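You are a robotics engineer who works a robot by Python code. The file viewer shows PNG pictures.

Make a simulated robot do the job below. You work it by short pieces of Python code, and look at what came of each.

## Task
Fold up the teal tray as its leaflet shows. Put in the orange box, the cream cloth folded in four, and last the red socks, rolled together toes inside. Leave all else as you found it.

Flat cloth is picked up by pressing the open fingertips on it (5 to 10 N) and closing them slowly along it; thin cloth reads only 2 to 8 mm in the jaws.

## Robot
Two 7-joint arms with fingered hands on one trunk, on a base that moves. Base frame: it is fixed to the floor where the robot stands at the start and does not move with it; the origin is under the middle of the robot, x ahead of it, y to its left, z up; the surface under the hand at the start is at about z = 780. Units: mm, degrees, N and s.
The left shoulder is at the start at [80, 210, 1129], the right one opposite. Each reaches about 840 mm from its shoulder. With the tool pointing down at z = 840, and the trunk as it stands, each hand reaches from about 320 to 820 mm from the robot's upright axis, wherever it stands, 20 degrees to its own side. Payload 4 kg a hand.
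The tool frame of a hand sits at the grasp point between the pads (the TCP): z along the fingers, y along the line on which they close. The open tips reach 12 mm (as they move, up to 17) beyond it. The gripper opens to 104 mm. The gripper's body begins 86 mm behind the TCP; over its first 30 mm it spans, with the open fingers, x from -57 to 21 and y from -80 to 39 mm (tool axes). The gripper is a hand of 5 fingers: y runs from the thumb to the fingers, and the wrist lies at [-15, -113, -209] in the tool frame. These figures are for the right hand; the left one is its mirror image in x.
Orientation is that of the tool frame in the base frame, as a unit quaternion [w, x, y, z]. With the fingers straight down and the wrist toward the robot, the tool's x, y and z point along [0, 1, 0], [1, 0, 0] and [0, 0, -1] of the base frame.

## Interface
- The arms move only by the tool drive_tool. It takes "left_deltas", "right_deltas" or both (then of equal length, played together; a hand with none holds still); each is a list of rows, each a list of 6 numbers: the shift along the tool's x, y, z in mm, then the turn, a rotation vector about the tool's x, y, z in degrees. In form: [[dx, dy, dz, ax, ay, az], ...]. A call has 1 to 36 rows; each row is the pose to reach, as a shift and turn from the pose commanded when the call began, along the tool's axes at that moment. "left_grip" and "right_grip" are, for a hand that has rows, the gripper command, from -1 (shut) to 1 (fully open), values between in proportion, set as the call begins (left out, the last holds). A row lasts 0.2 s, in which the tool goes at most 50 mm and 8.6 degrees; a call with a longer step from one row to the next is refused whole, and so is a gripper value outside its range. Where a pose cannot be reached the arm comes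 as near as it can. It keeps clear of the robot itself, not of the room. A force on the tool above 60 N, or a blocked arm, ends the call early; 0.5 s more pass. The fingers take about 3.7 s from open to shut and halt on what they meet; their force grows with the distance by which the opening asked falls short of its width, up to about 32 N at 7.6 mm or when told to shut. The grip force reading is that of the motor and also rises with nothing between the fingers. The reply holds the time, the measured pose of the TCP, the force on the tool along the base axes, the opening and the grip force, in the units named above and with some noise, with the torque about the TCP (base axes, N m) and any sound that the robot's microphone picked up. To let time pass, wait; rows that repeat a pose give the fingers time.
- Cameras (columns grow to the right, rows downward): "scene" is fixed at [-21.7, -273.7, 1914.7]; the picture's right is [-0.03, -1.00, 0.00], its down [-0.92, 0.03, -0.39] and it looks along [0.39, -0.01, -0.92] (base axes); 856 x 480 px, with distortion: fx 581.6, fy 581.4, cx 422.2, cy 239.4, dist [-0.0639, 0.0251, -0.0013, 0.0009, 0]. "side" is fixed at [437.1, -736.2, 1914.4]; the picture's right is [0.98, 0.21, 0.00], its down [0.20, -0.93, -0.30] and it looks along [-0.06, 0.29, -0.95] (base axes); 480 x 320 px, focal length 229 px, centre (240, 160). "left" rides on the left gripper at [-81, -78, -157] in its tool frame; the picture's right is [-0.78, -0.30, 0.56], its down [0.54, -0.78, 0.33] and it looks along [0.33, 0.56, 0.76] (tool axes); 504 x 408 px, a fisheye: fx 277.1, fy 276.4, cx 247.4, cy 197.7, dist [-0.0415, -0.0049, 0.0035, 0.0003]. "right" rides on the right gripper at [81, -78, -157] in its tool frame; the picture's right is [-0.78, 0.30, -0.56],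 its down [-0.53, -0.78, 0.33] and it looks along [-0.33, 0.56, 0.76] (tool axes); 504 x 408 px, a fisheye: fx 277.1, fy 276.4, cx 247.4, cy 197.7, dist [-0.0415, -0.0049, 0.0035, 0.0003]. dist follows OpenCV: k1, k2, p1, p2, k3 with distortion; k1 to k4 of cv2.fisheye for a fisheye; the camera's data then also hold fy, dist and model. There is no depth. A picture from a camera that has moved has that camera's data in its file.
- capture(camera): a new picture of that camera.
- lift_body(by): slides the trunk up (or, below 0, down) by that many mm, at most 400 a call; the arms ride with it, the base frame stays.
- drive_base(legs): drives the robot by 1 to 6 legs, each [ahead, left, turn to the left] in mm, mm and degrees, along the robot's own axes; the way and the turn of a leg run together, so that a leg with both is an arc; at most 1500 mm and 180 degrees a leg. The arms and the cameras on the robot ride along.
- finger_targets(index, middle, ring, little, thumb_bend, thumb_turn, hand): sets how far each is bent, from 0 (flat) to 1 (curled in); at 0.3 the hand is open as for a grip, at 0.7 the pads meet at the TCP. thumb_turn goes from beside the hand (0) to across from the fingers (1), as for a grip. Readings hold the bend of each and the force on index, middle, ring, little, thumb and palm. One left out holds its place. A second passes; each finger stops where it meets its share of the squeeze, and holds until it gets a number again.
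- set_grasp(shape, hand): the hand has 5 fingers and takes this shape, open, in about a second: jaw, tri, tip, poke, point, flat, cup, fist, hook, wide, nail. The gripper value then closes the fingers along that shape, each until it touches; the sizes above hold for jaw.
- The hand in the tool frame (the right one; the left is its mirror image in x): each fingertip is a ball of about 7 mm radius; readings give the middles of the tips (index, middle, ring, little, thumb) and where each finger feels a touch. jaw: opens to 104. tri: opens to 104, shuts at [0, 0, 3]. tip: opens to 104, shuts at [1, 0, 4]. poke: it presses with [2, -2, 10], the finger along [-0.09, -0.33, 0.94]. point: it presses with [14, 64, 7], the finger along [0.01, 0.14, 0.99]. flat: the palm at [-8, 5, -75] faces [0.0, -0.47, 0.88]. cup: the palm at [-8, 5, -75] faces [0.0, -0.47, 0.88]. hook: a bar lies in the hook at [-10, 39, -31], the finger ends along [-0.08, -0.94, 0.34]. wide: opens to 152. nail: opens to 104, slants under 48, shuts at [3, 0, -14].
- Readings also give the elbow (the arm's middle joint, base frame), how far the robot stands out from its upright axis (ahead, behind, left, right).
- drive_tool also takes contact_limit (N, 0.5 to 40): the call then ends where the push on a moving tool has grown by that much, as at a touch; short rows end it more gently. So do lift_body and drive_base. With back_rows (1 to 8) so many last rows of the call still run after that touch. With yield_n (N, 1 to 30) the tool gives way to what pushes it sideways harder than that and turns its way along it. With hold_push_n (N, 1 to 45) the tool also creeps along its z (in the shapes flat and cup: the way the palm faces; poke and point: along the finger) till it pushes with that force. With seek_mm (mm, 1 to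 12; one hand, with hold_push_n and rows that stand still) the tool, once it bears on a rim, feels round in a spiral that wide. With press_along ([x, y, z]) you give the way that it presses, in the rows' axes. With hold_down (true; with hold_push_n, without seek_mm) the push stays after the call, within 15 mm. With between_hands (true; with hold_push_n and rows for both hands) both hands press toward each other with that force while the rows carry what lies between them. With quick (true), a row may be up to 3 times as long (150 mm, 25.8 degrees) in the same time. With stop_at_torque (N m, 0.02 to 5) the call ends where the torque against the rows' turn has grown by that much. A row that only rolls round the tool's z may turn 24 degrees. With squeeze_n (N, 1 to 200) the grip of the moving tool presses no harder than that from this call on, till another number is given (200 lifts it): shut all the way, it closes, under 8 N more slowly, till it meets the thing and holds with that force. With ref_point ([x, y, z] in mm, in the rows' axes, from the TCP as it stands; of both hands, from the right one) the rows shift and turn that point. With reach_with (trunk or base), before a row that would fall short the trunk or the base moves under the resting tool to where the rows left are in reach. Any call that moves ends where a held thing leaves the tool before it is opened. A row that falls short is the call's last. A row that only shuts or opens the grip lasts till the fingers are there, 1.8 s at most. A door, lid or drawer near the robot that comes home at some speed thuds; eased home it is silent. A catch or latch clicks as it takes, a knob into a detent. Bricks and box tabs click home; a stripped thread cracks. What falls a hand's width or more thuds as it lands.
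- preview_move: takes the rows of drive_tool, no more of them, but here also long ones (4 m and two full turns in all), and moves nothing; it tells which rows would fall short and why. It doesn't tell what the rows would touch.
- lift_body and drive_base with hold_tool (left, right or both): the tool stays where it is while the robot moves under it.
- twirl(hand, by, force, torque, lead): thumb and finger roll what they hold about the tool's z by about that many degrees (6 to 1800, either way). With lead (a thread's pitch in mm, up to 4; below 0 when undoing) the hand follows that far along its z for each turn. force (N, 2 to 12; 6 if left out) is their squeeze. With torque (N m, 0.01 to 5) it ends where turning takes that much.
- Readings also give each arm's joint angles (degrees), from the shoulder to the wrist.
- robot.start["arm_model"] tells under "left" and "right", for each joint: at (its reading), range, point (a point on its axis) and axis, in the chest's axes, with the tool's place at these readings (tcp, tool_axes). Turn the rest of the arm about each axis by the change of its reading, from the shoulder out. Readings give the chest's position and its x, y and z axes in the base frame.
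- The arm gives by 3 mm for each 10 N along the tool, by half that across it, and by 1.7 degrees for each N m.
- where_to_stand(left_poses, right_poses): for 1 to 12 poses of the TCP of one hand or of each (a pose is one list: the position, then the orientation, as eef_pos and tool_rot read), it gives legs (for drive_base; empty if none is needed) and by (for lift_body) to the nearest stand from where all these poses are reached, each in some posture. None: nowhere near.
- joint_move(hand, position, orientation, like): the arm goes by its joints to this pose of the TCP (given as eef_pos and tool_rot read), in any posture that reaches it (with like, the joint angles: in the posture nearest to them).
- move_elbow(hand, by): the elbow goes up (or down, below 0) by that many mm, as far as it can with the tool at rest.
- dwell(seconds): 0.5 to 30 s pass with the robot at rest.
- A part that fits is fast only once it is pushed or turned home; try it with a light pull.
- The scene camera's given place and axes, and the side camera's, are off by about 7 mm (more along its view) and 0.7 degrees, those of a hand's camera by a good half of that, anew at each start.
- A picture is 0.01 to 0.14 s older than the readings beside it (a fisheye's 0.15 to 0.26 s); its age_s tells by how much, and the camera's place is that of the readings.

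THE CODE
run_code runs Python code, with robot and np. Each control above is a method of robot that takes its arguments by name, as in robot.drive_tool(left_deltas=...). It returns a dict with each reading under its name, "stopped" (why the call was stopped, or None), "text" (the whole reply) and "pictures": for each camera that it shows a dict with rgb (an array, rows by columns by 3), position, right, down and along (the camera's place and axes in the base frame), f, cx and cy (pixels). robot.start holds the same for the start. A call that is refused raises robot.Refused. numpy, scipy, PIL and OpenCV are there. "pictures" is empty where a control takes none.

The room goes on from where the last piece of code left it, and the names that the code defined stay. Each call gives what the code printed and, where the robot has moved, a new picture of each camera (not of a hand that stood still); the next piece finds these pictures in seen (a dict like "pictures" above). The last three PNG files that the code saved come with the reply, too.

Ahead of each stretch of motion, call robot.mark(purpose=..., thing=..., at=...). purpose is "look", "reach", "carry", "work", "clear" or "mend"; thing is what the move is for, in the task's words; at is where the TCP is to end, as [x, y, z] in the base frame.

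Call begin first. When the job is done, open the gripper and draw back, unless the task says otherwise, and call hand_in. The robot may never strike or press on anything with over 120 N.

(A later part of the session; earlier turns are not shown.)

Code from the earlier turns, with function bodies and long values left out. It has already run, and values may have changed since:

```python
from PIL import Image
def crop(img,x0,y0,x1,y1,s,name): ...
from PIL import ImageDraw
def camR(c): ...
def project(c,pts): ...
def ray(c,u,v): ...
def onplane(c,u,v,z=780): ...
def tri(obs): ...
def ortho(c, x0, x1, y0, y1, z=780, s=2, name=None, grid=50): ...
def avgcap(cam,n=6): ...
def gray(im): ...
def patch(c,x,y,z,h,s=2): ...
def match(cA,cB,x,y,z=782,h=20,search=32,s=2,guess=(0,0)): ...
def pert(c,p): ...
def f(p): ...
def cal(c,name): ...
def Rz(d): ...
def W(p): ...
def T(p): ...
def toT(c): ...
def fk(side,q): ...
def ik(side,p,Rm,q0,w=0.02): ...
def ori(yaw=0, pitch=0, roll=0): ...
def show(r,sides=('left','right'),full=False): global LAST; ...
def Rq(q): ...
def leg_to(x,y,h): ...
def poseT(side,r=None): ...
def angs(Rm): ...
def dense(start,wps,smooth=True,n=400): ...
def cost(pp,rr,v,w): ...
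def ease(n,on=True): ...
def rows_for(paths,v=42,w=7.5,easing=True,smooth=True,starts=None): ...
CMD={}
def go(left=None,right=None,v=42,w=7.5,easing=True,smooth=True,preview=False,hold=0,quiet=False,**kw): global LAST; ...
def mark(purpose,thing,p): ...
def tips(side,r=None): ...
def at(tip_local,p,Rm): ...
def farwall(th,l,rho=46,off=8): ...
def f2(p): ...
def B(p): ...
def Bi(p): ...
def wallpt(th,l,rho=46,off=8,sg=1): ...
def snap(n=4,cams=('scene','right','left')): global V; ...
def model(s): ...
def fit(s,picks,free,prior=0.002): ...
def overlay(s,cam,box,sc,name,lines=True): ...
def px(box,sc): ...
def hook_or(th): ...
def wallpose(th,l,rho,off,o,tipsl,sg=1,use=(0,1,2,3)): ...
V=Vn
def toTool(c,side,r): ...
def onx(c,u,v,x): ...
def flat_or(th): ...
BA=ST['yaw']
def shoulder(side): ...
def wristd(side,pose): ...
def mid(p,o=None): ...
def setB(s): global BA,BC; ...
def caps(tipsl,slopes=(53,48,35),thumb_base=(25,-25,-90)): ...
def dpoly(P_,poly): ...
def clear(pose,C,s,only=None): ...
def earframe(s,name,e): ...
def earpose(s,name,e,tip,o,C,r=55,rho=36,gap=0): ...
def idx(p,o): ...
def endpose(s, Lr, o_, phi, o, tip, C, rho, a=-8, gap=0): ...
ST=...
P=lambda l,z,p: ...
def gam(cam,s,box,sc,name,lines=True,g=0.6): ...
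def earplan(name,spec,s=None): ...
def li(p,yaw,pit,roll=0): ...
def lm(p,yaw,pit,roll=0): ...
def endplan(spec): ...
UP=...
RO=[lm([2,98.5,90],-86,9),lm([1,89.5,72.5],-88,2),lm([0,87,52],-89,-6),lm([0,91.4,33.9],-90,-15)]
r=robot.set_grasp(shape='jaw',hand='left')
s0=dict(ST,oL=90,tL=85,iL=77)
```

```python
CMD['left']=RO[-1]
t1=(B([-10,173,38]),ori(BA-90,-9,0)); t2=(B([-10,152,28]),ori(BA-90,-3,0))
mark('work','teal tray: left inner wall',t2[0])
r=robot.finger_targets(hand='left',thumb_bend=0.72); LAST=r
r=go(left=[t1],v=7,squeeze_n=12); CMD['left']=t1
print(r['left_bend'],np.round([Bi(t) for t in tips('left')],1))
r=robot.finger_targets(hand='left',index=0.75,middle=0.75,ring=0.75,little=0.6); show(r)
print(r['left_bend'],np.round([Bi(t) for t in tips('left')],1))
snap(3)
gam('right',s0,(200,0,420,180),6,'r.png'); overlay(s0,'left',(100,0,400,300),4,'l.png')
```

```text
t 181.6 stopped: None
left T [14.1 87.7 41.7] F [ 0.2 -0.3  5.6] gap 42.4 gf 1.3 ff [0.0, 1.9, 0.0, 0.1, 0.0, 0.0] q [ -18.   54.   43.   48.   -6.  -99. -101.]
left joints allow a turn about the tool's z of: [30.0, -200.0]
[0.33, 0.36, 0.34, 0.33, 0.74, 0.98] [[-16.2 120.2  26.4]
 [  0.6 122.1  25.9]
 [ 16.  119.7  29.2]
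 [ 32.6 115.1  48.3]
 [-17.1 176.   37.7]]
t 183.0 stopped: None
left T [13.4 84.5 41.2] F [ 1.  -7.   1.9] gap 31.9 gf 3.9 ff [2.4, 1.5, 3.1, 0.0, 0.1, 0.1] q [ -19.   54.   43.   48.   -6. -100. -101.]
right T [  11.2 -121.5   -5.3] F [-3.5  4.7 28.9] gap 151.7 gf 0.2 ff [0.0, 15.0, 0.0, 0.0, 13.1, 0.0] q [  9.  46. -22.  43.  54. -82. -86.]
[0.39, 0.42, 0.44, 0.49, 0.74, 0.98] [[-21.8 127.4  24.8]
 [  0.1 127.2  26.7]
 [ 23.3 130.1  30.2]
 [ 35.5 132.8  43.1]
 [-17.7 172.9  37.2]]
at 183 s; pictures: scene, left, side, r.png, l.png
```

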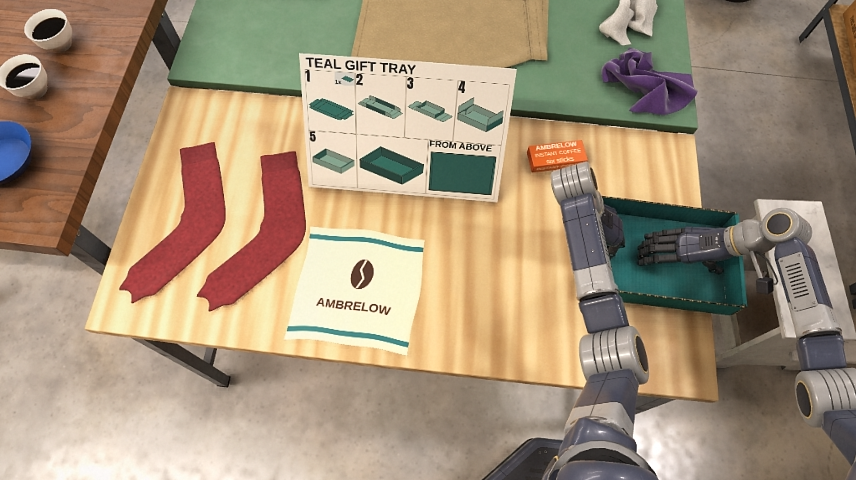

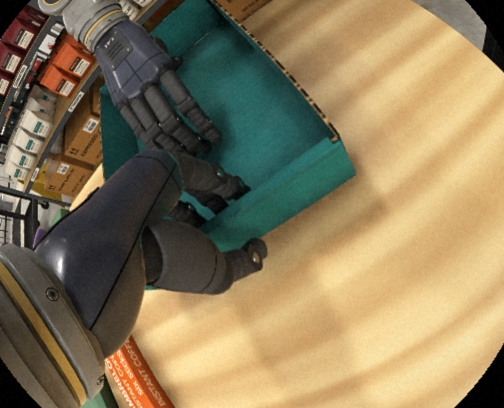

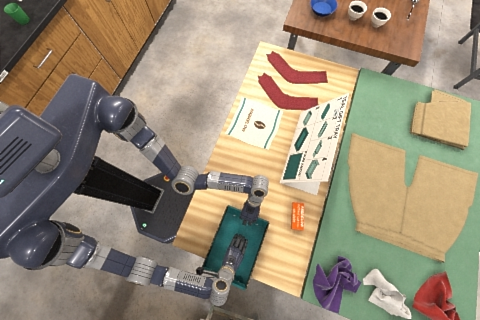

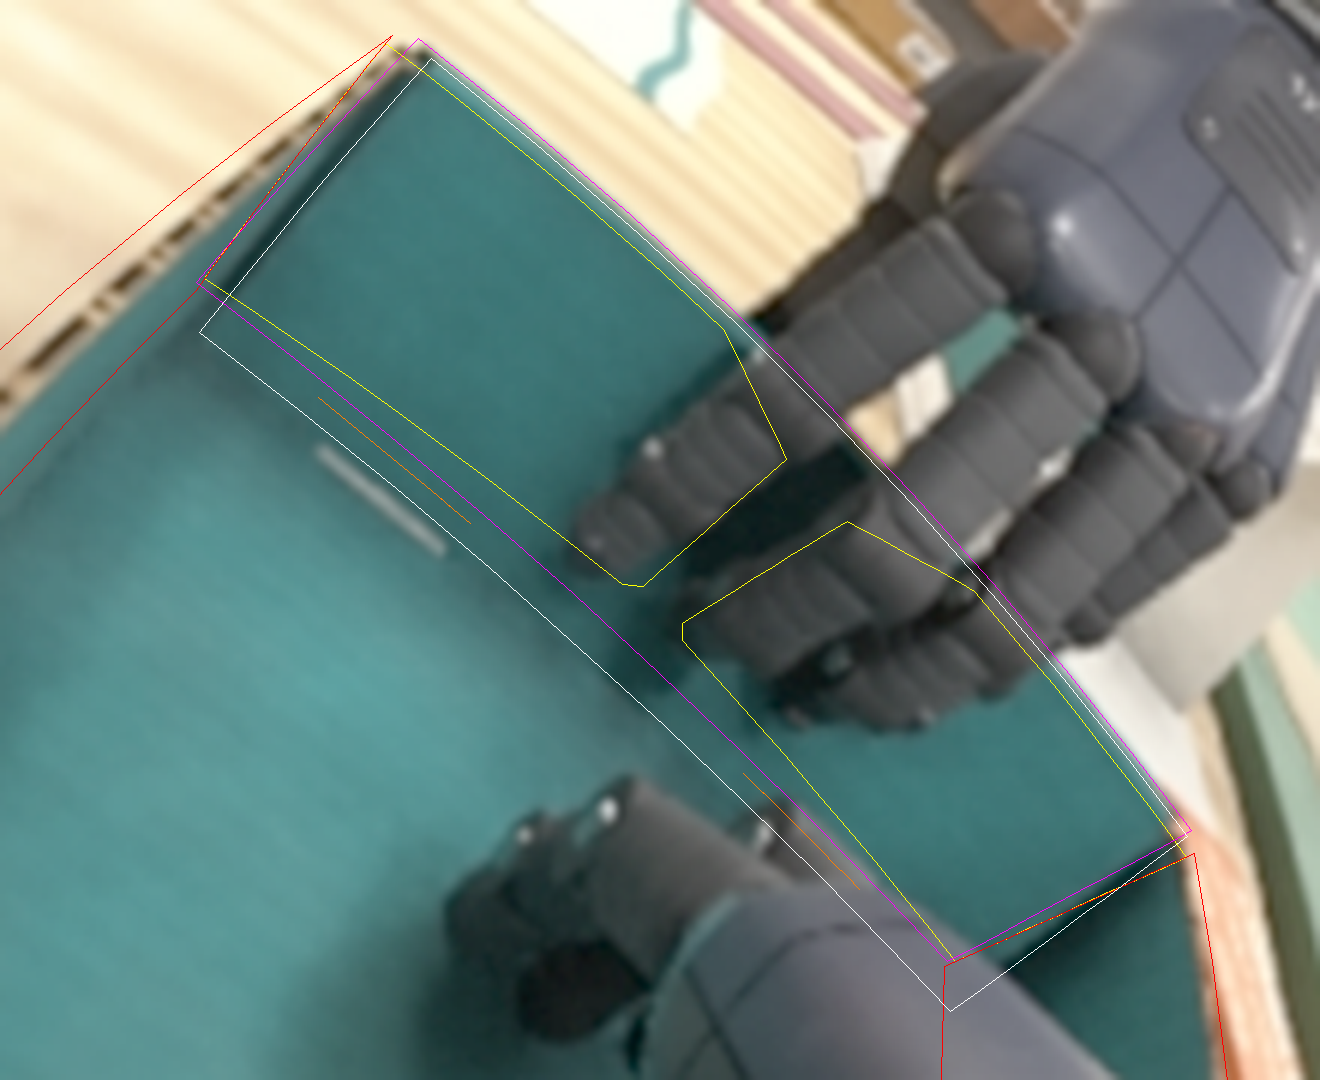

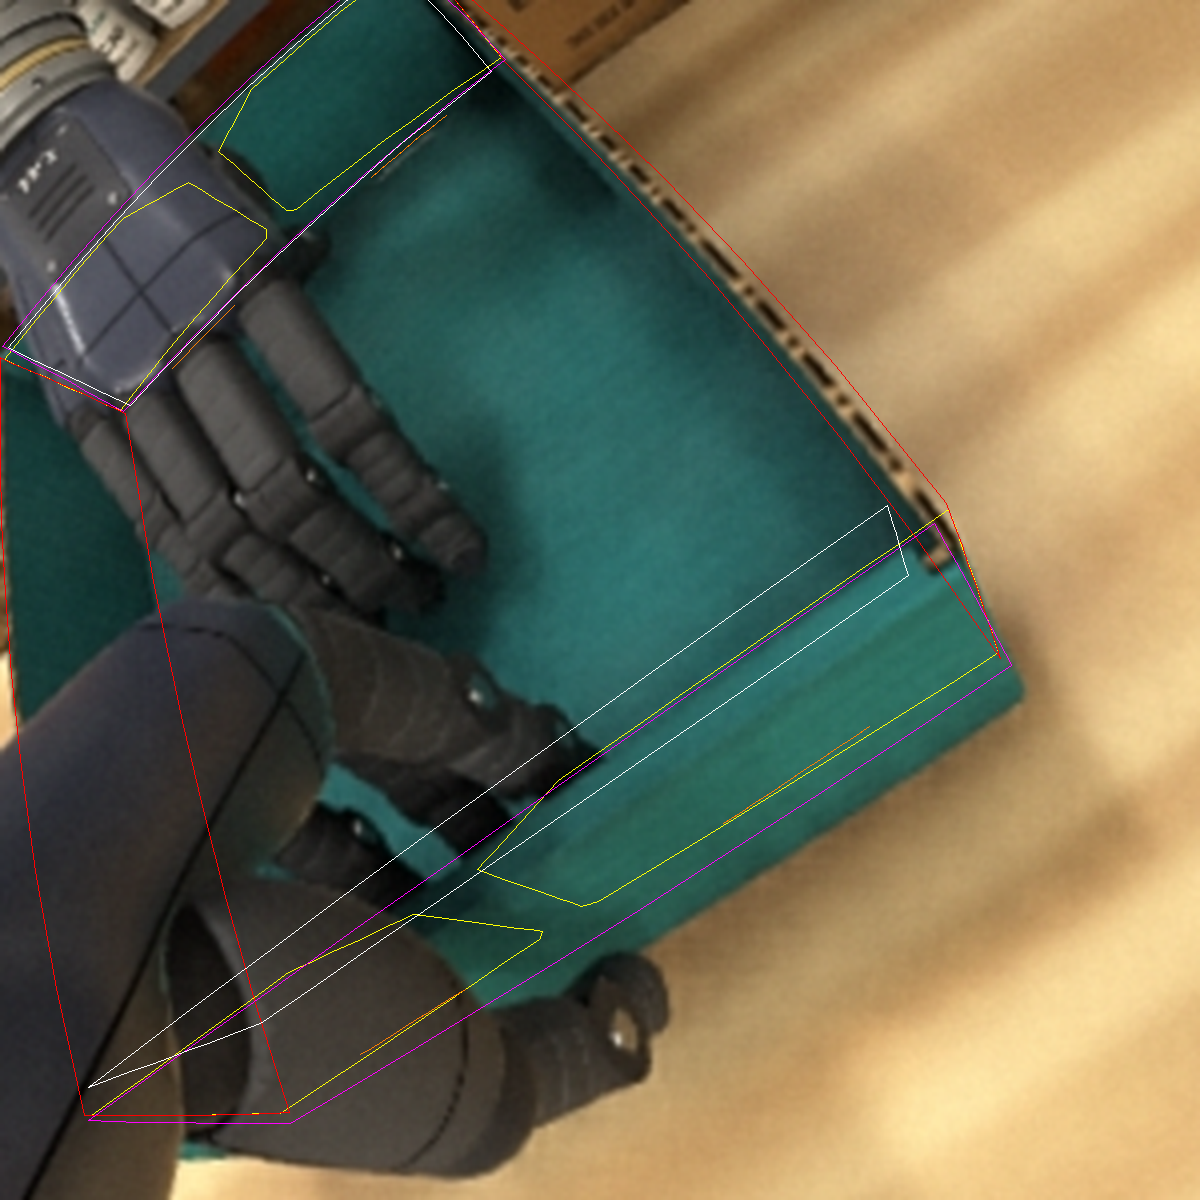

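```python
t2=(B([-10,159,27]),ori(BA-90,-3,0))
r=go(left=[t2],v=6,squeeze_n=32); CMD['left']=t2
print(r['left_bend'],np.round([Bi(t) for t in tips('left')],1))
r=robot.finger_targets(hand='left',index=0.75,middle=0.75,ring=0.75,little=0.6); show(r)
print(r['left_bend'],np.round([Bi(t) for t in tips('left')],1))
snap(3)
gam('right',s0,(200,0,420,180),6,'r.png',lines=False); overlay(s0,'left',(100,0,400,300),4,'l.png')
```

```text
t 184.1 stopped: None
left T [14.1 72.8 30.8] F [ 2.1 -4.3  5.6] gap 26.8 gf 3.5 ff [0.0, 0.3, 0.6, 5.4, 0.5, 0.1] q [ -18.   54.   46.   46.   -2.  -98. -103.]
left joints allow a turn about the tool's z of: [30.0, -200.0]
[0.45, 0.5, 0.5, 0.6, 0.73, 0.98] [[-23.4 122.2  18.5]
 [  1.5 125.2  22. ]
 [ 23.9 127.2  24.1]
 [ 33.4 134.2  38.8]
 [-16.8 163.2  25.7]]
t 185.4 stopped: None
left T [12.4 73.8 28.4] F [-0.7 -4.1  3.1] gap 6.0 gf 15.4 ff [7.0, 3.5, 7.1, 0.0, 13.3, 0.0] q [ -18.   54.   46.   46.   -2.  -98. -103.]
right T [  11.3 -121.6   -5.5] F [-3.3  2.  28.2] gap 151.9 gf 0.1 ff [0.0, 14.7, 0.1, 0.1, 12.4, 0.0] q [  9.  46. -22.  43.  54. -82. -86.]
[0.59, 0.64, 0.64, 0.59, 0.75, 1.0] [[-18.9 141.1  18.5]
 [  0.  140.6  24.2]
 [ 16.3 141.3  25.3]
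 [ 30.8 133.5  35.9]
 [-13.  160.8  25.8]]
at 185 s; pictures: scene, left, side, r.png, l.png
```

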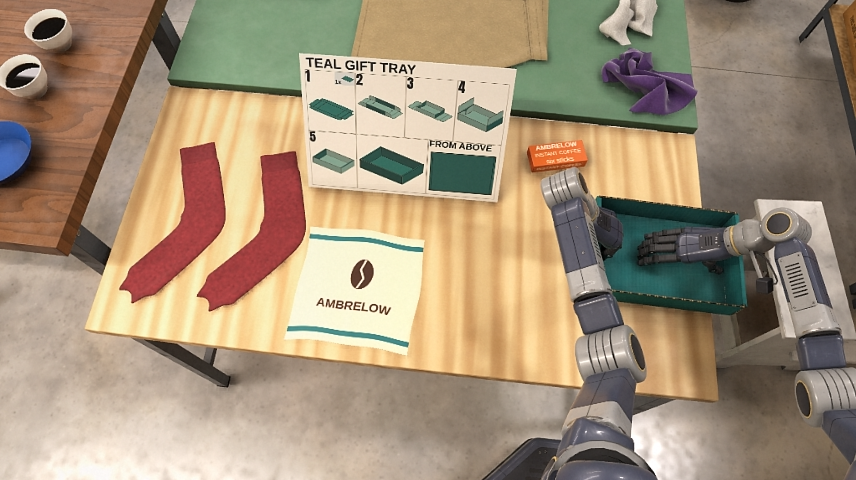

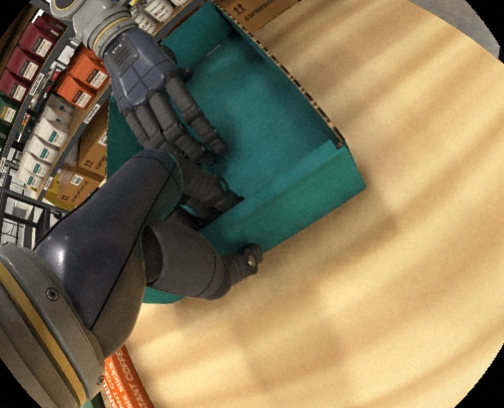

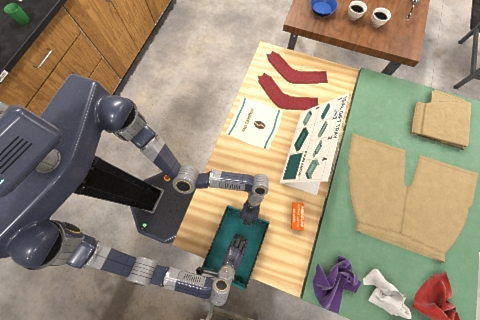

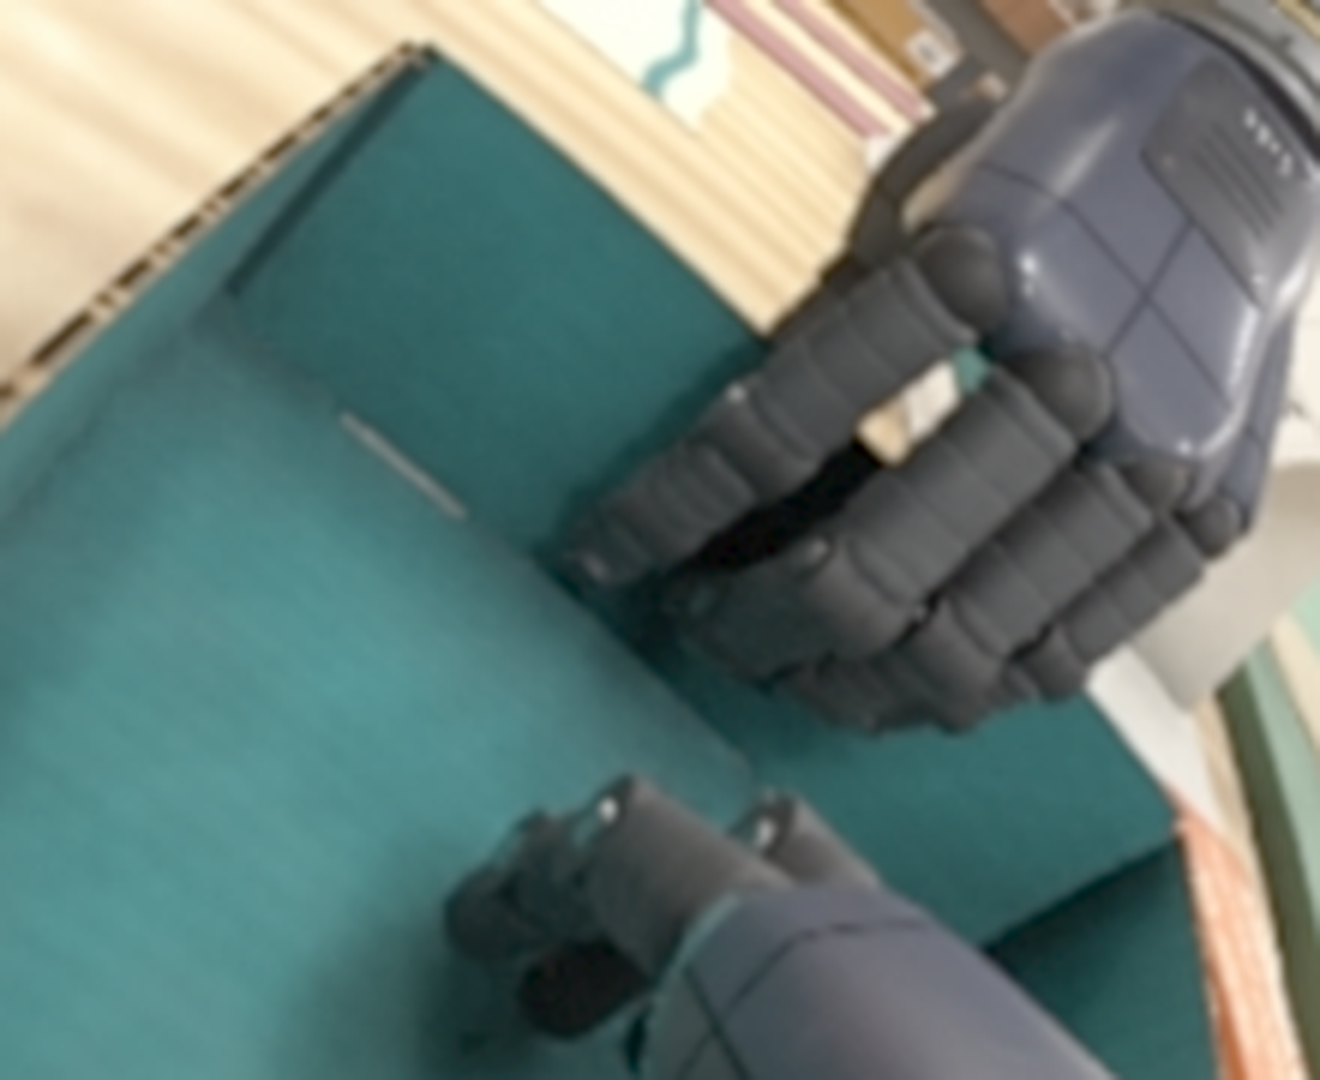

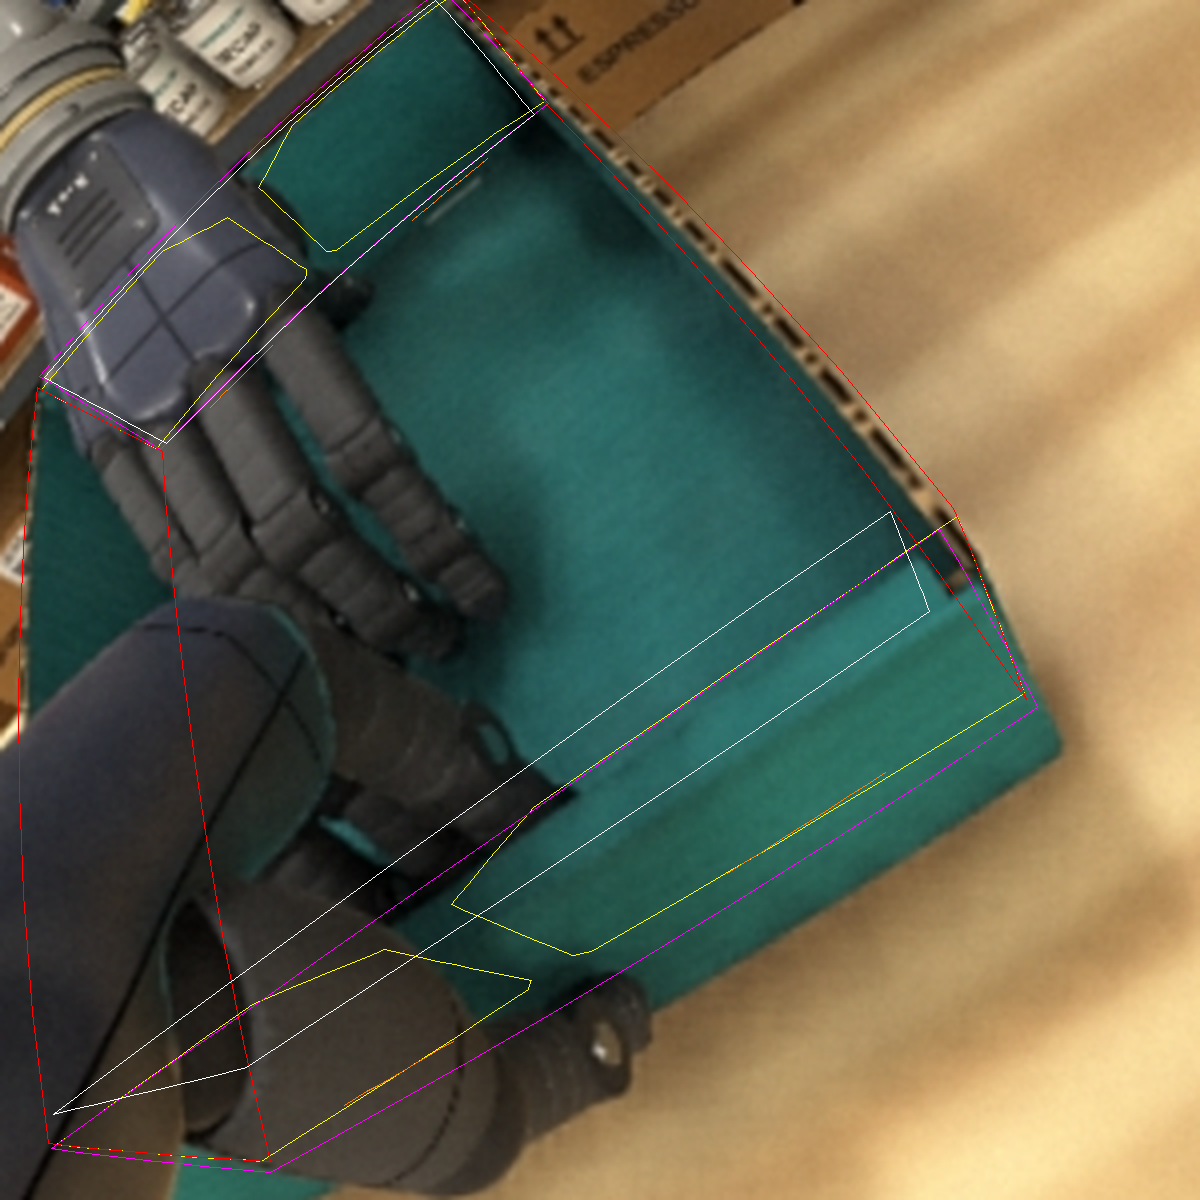

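```python
t3=(B([-10,156,18]),ori(BA-90,-3,0))
r=go(left=[t3],v=2.5,hold=2,left_grip=-1,squeeze_n=22); CMD['left']=t3
print(r['left_bend'],np.round([Bi(t) for t in tips('left')],1))
t4=(B([-10,153,22]),ori(BA-90,-1,0))
r=go(left=[t3,t4],v=1.5,hold=2,left_grip=-1+2*19/104); CMD['left']=t4
print(r['left_bend'],np.round([Bi(t) for t in tips('left')],1)); show(r,('right',))
snap(4)
gam('right',s0,(200,0,420,180),6,'r.png',lines=False); gam('left',s0,(100,0,400,300),4,'l.png',lines=False)
```

```text
t 187.0 stopped: None
left T [11.5 72.1 26.8] F [-6.6  2.  14.8] gap 11.4 gf 21.9 ff [14.9, 1.6, 1.8, 1.2, 20.8, 0.0] q [ -18.   54.   46.   45.   -2.  -97. -103.]
left joints allow a turn about the tool's z of: [30.0, -200.0]
[0.61, 0.64, 0.64, 0.65, 0.75, 1.0] [[-16.8 142.4  16.5]
 [ -1.2 139.8  20.9]
 [ 15.  140.6  22.9]
 [ 31.3 141.1  35.1]
 [-14.3 160.4  23.6]]
t 190.9 stopped: None
left T [14.1 69.1 24.9] F [-3.2  1.1  2.3] gap 14.5 gf 0.1 ff [0.0, 1.6, 0.1, 0.0, 2.5, 0.0] q [ -17.   54.   46.   44.   -1.  -97. -103.]
left joints allow a turn about the tool's z of: [30.0, -200.0]
heard: click, click
[0.59, 0.65, 0.63, 0.62, 0.65, 1.0] [[-12.6 134.6  15. ]
 [  1.  138.9  18.7]
 [ 17.7 137.7  21.3]
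 [ 34.5 133.6  33.3]
 [-10.  161.7  20.8]]
t 190.9 stopped: None
right T [  11.4 -121.7   -6.8] F [-1.6  3.  25.5] gap 151.9 gf 0.1 ff [0.2, 13.0, 0.0, 0.1, 13.0, 0.1] q [  9.  46. -23.  43.  54. -82. -86.]
left joints allow a turn about the tool's z of: [30.0, -200.0]
heard: click, click
at 191 s; pictures: scene, left, side, r.png, l.png
```

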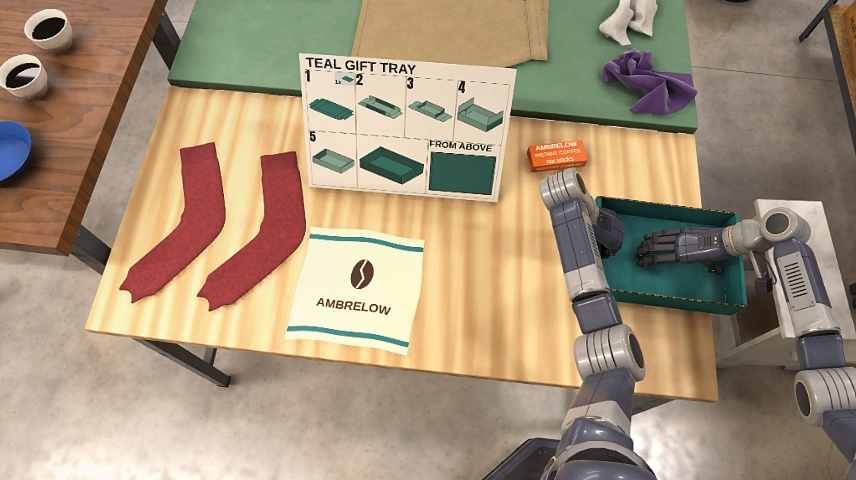

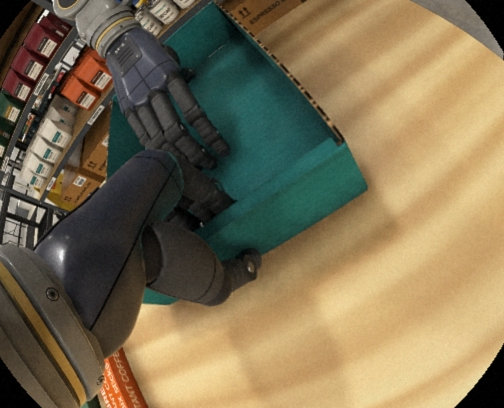

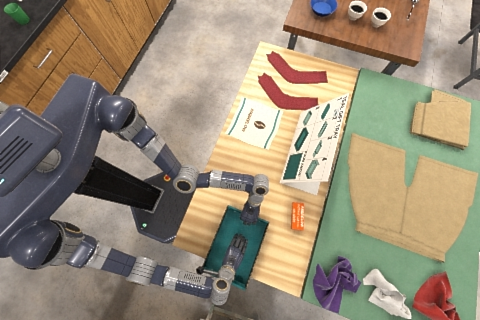

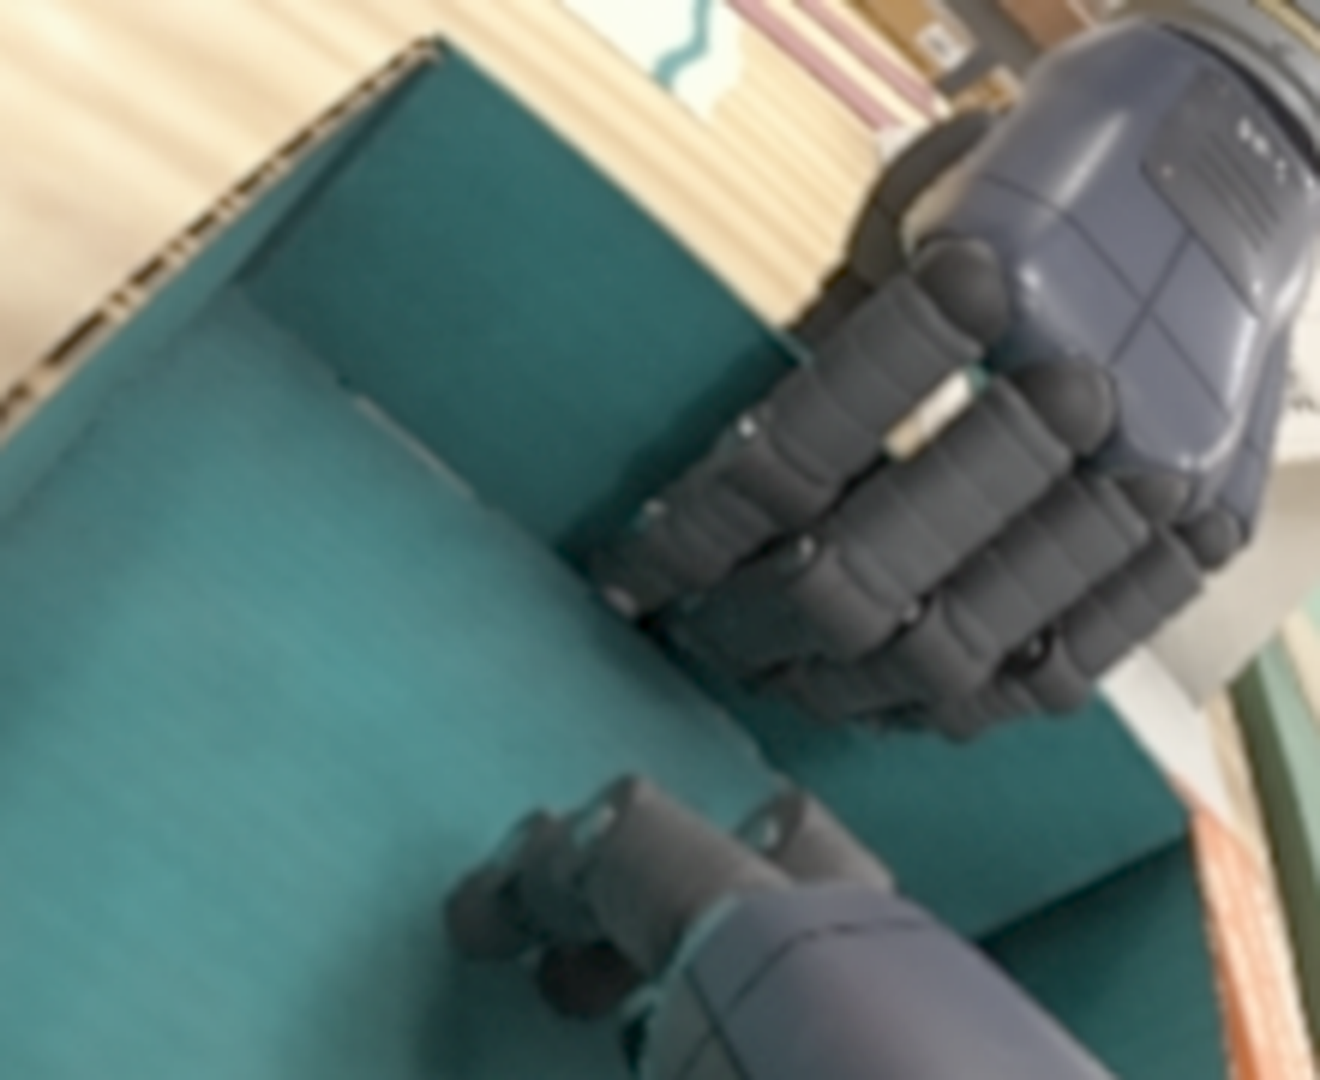

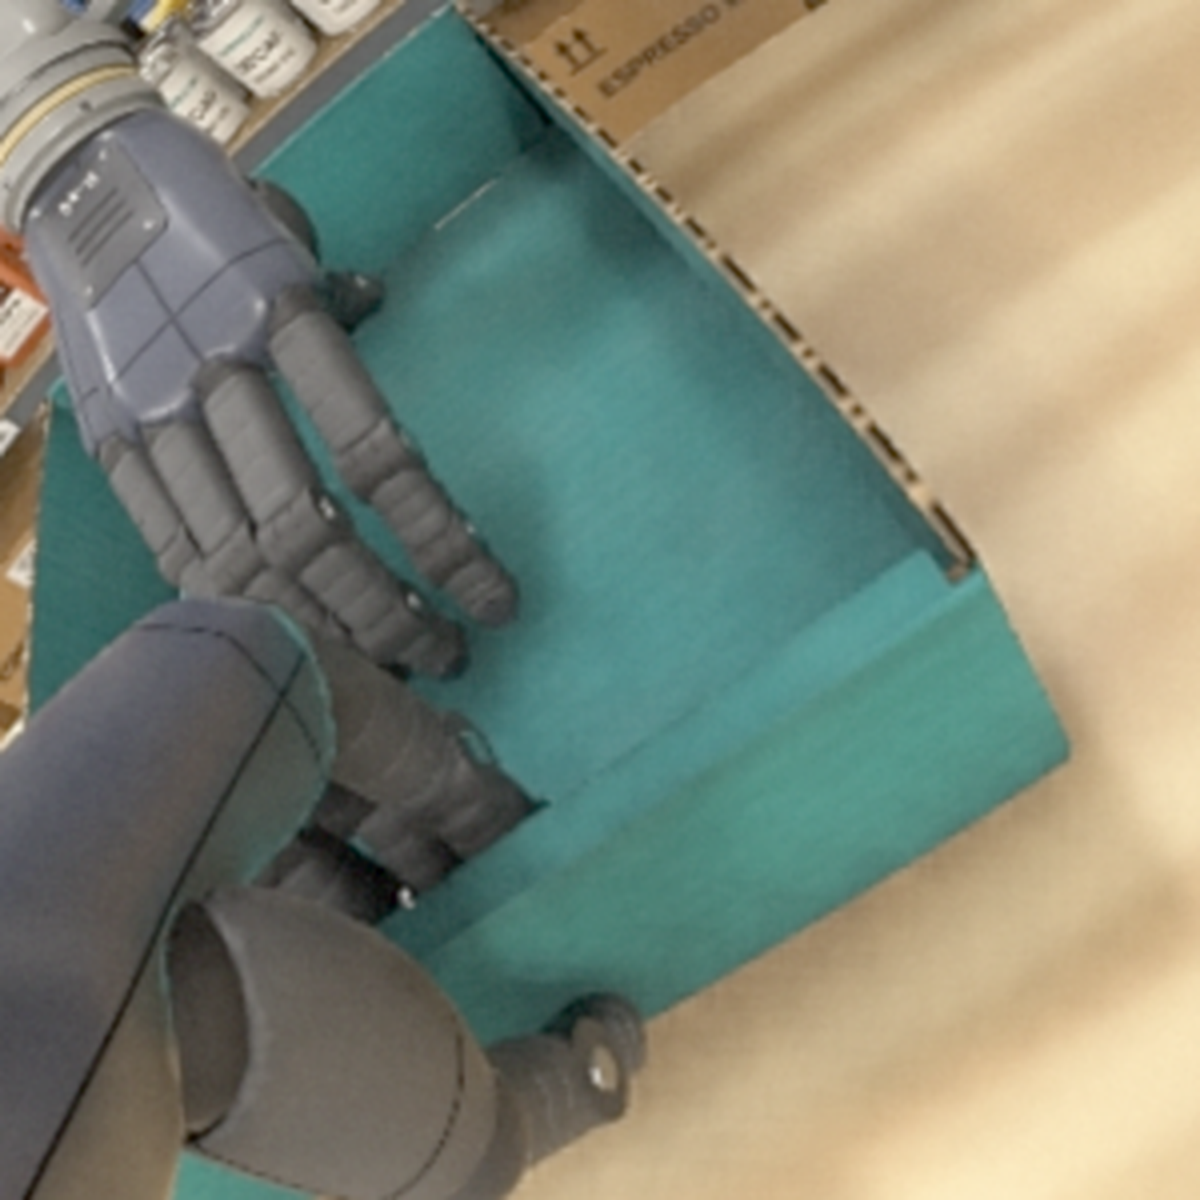

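```python
snap(8,('scene','side'))
c0=toT(cal(robot.start['pictures']['scene'],'scene'))
ortho(c0,-320,360,-260,1120,2,1.0,'o0.png',50)
ortho(V['scene'],-320,360,-260,1120,2,1.0,'o1.png',50)
ortho(V['scene'],-290,240,380,1100,2,2.0,'o2.png',50)
```

```text
at 191 s; pictures: o0.png, o1.png, o2.png
```

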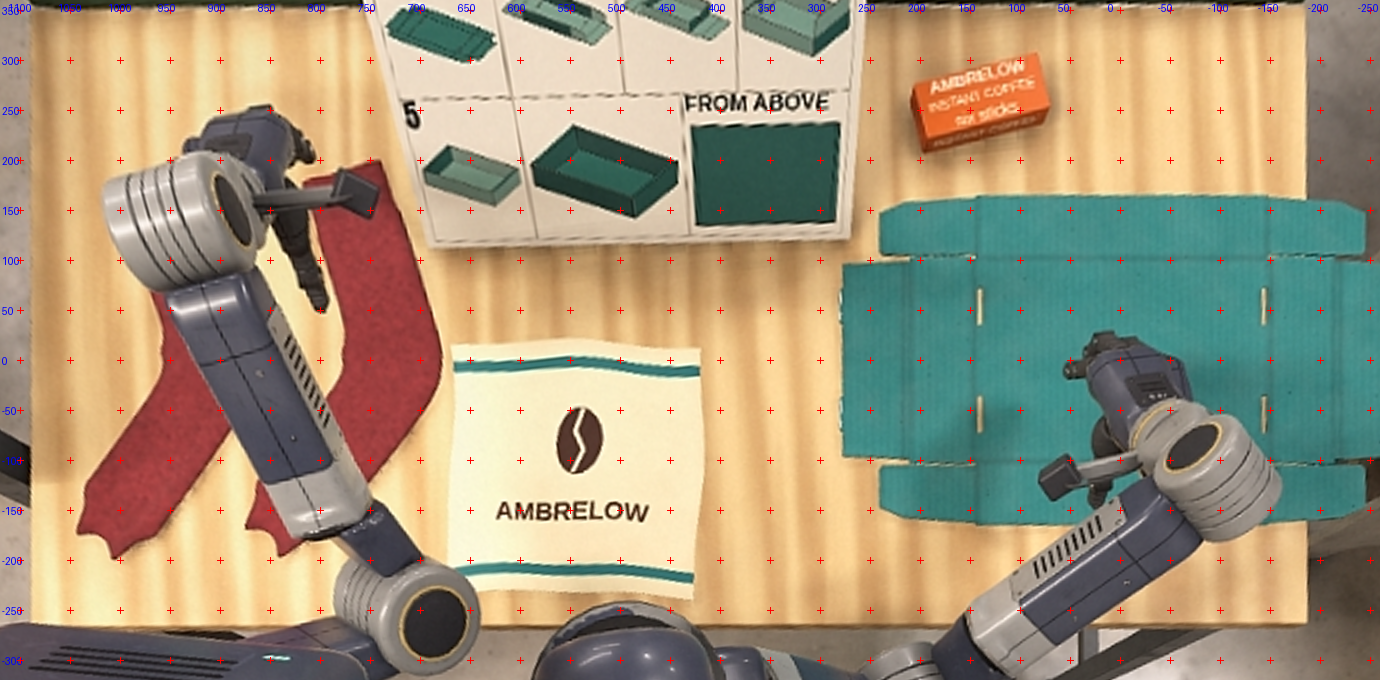

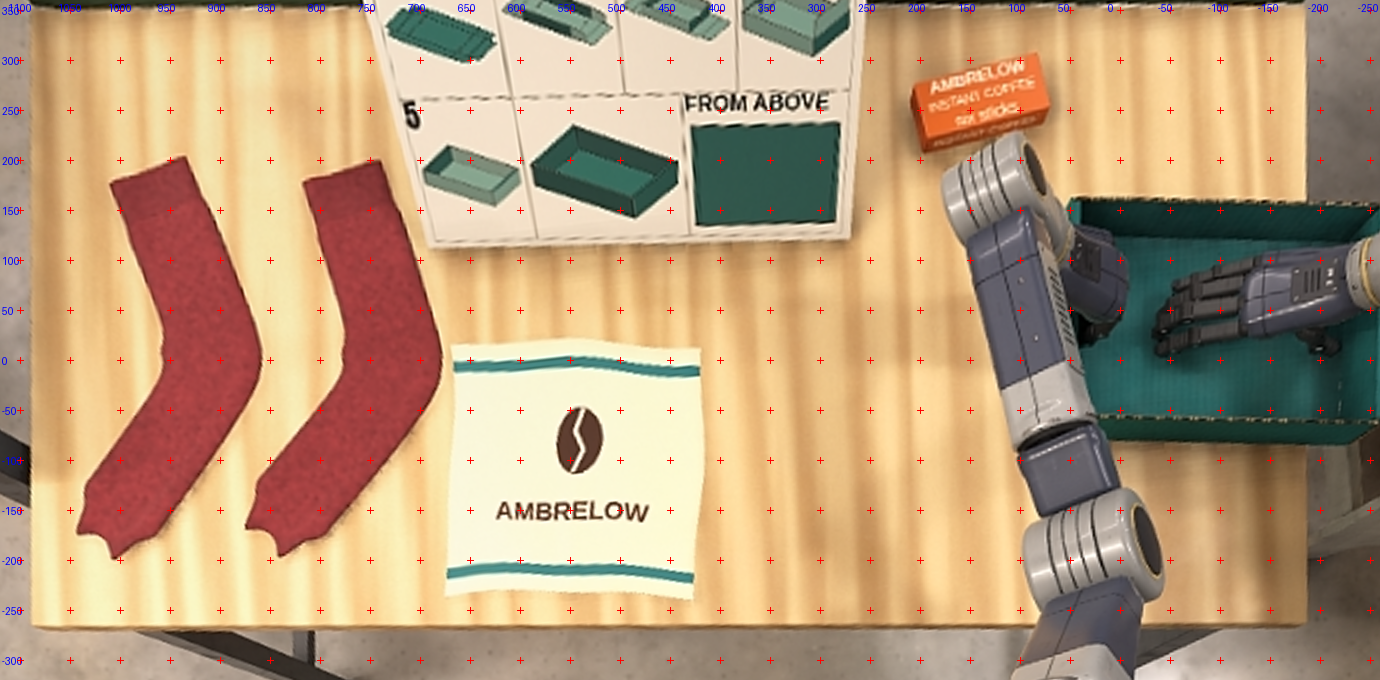

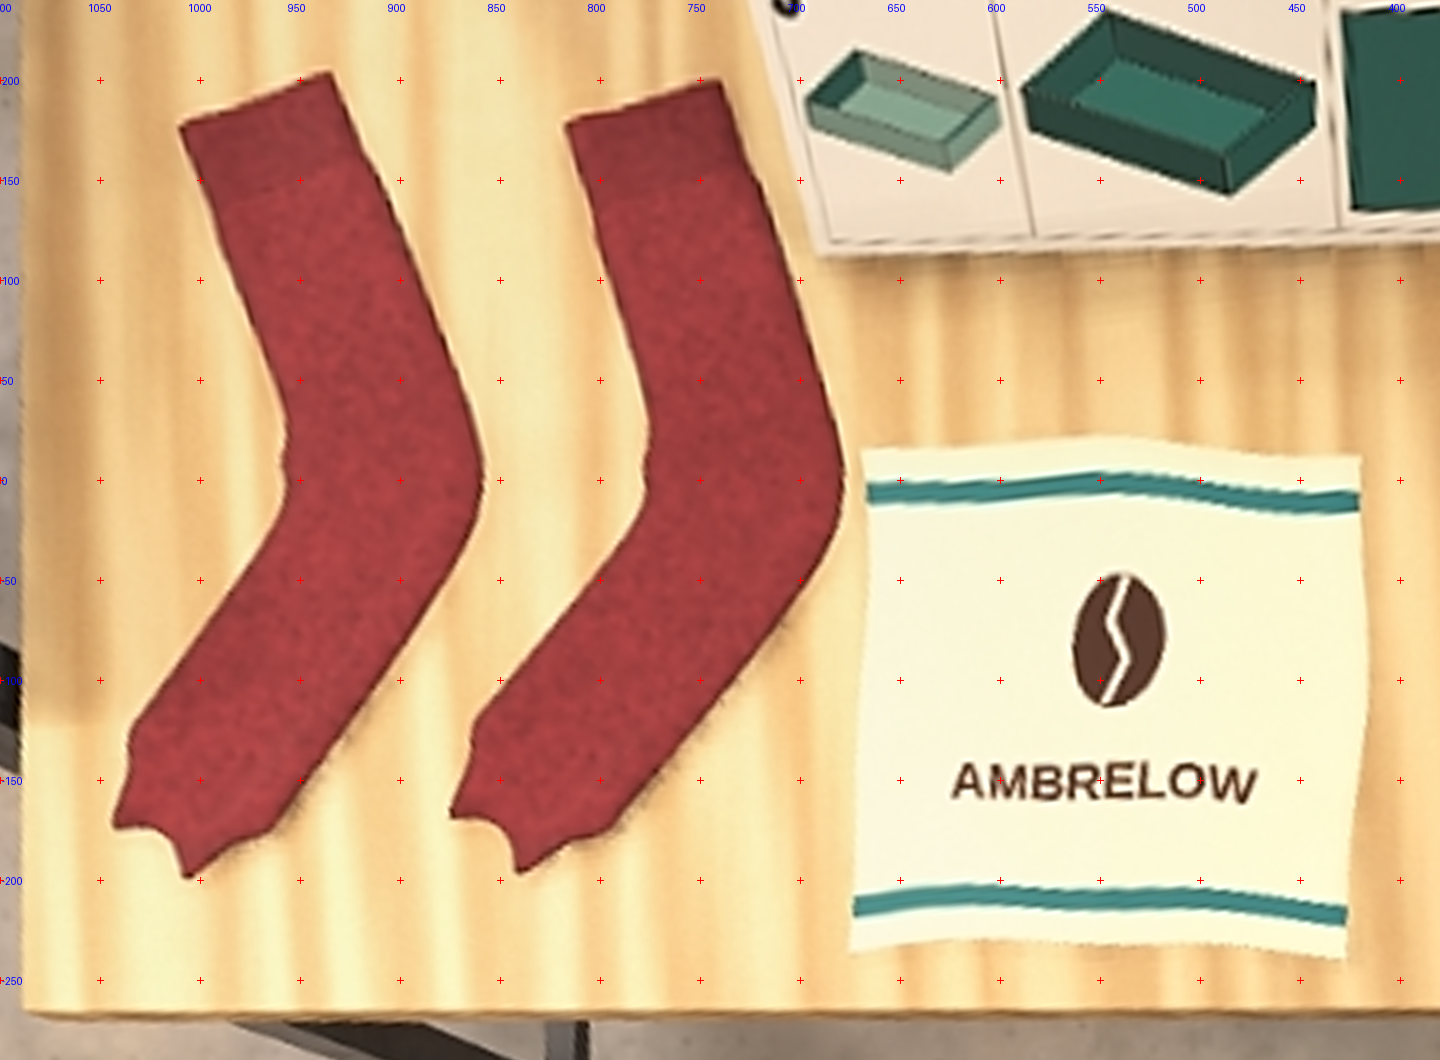

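```python
def cropV(c,box,sc,name,pts=None,g=1.0):
    x0,y0,x1,y1=box; a=c['rgb'][y0:y1,x0:x1]
    if g!=1: a=(255*(a/255.)**g).astype(np.uint8)
    im=Image.fromarray(a).resize((int((x1-x0)*sc),int((y1-y0)*sc)),Image.LANCZOS); d=ImageDraw.Draw(im)
    for pl_ in (pts or []):
        pl_=np.array(pl_,float)
        if len(pl_)==1:
            u=(project(c,pl_)[0]+0.5-[x0,y0])*sc; d.ellipse([u[0]-3,u[1]-3,u[0]+3,u[1]+3],outline=(0,0,255)); continue
        for a_,b_ in zip(pl_[:-1],pl_[1:]):
            uv=(project(c,np.linspace(a_,b_,8))+0.5-[x0,y0])*sc; d.line([tuple(x) for x in uv],fill=(0,0,255))
    im.save(name)
def boxpts(b):
    a,l,yaw,L_,W_,H_=b; R_=Rz(yaw); P_={}
    for sa,A in((1,'F'),(-1,'N')):
        for sl,Lr in((1,'L'),(-1,'R')):
            for z,Z in((1.5,'b'),(1.5+H_,'t')): P_[Z+A+Lr]=np.array([a,l,0])+R_@np.array([sa*W_/2,sl*L_/2,z])
    return P_
def boxlines(b):
    P_=boxpts(b); return [[P_[z+k] for k in('FL','FR','NR','NL','FL')] for z in 'bt']+[[P_['b'+k],P_['t'+k]] for k in('FL','FR','NR','NL')]
BX=[249,141,13.5,127,55,27]
cropV(c0,(515,130,600,180),14,'s.png',boxlines(BX)); cropV(V['side'],(280,195,320,240),22,'d.png',boxlines(BX))
snap(4,('left','right'))
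cropV(V['left'],(70,320,190,408),10,'l.png',boxlines(BX))
```

```text
at 191 s; pictures: s.png, d.png, l.png
```

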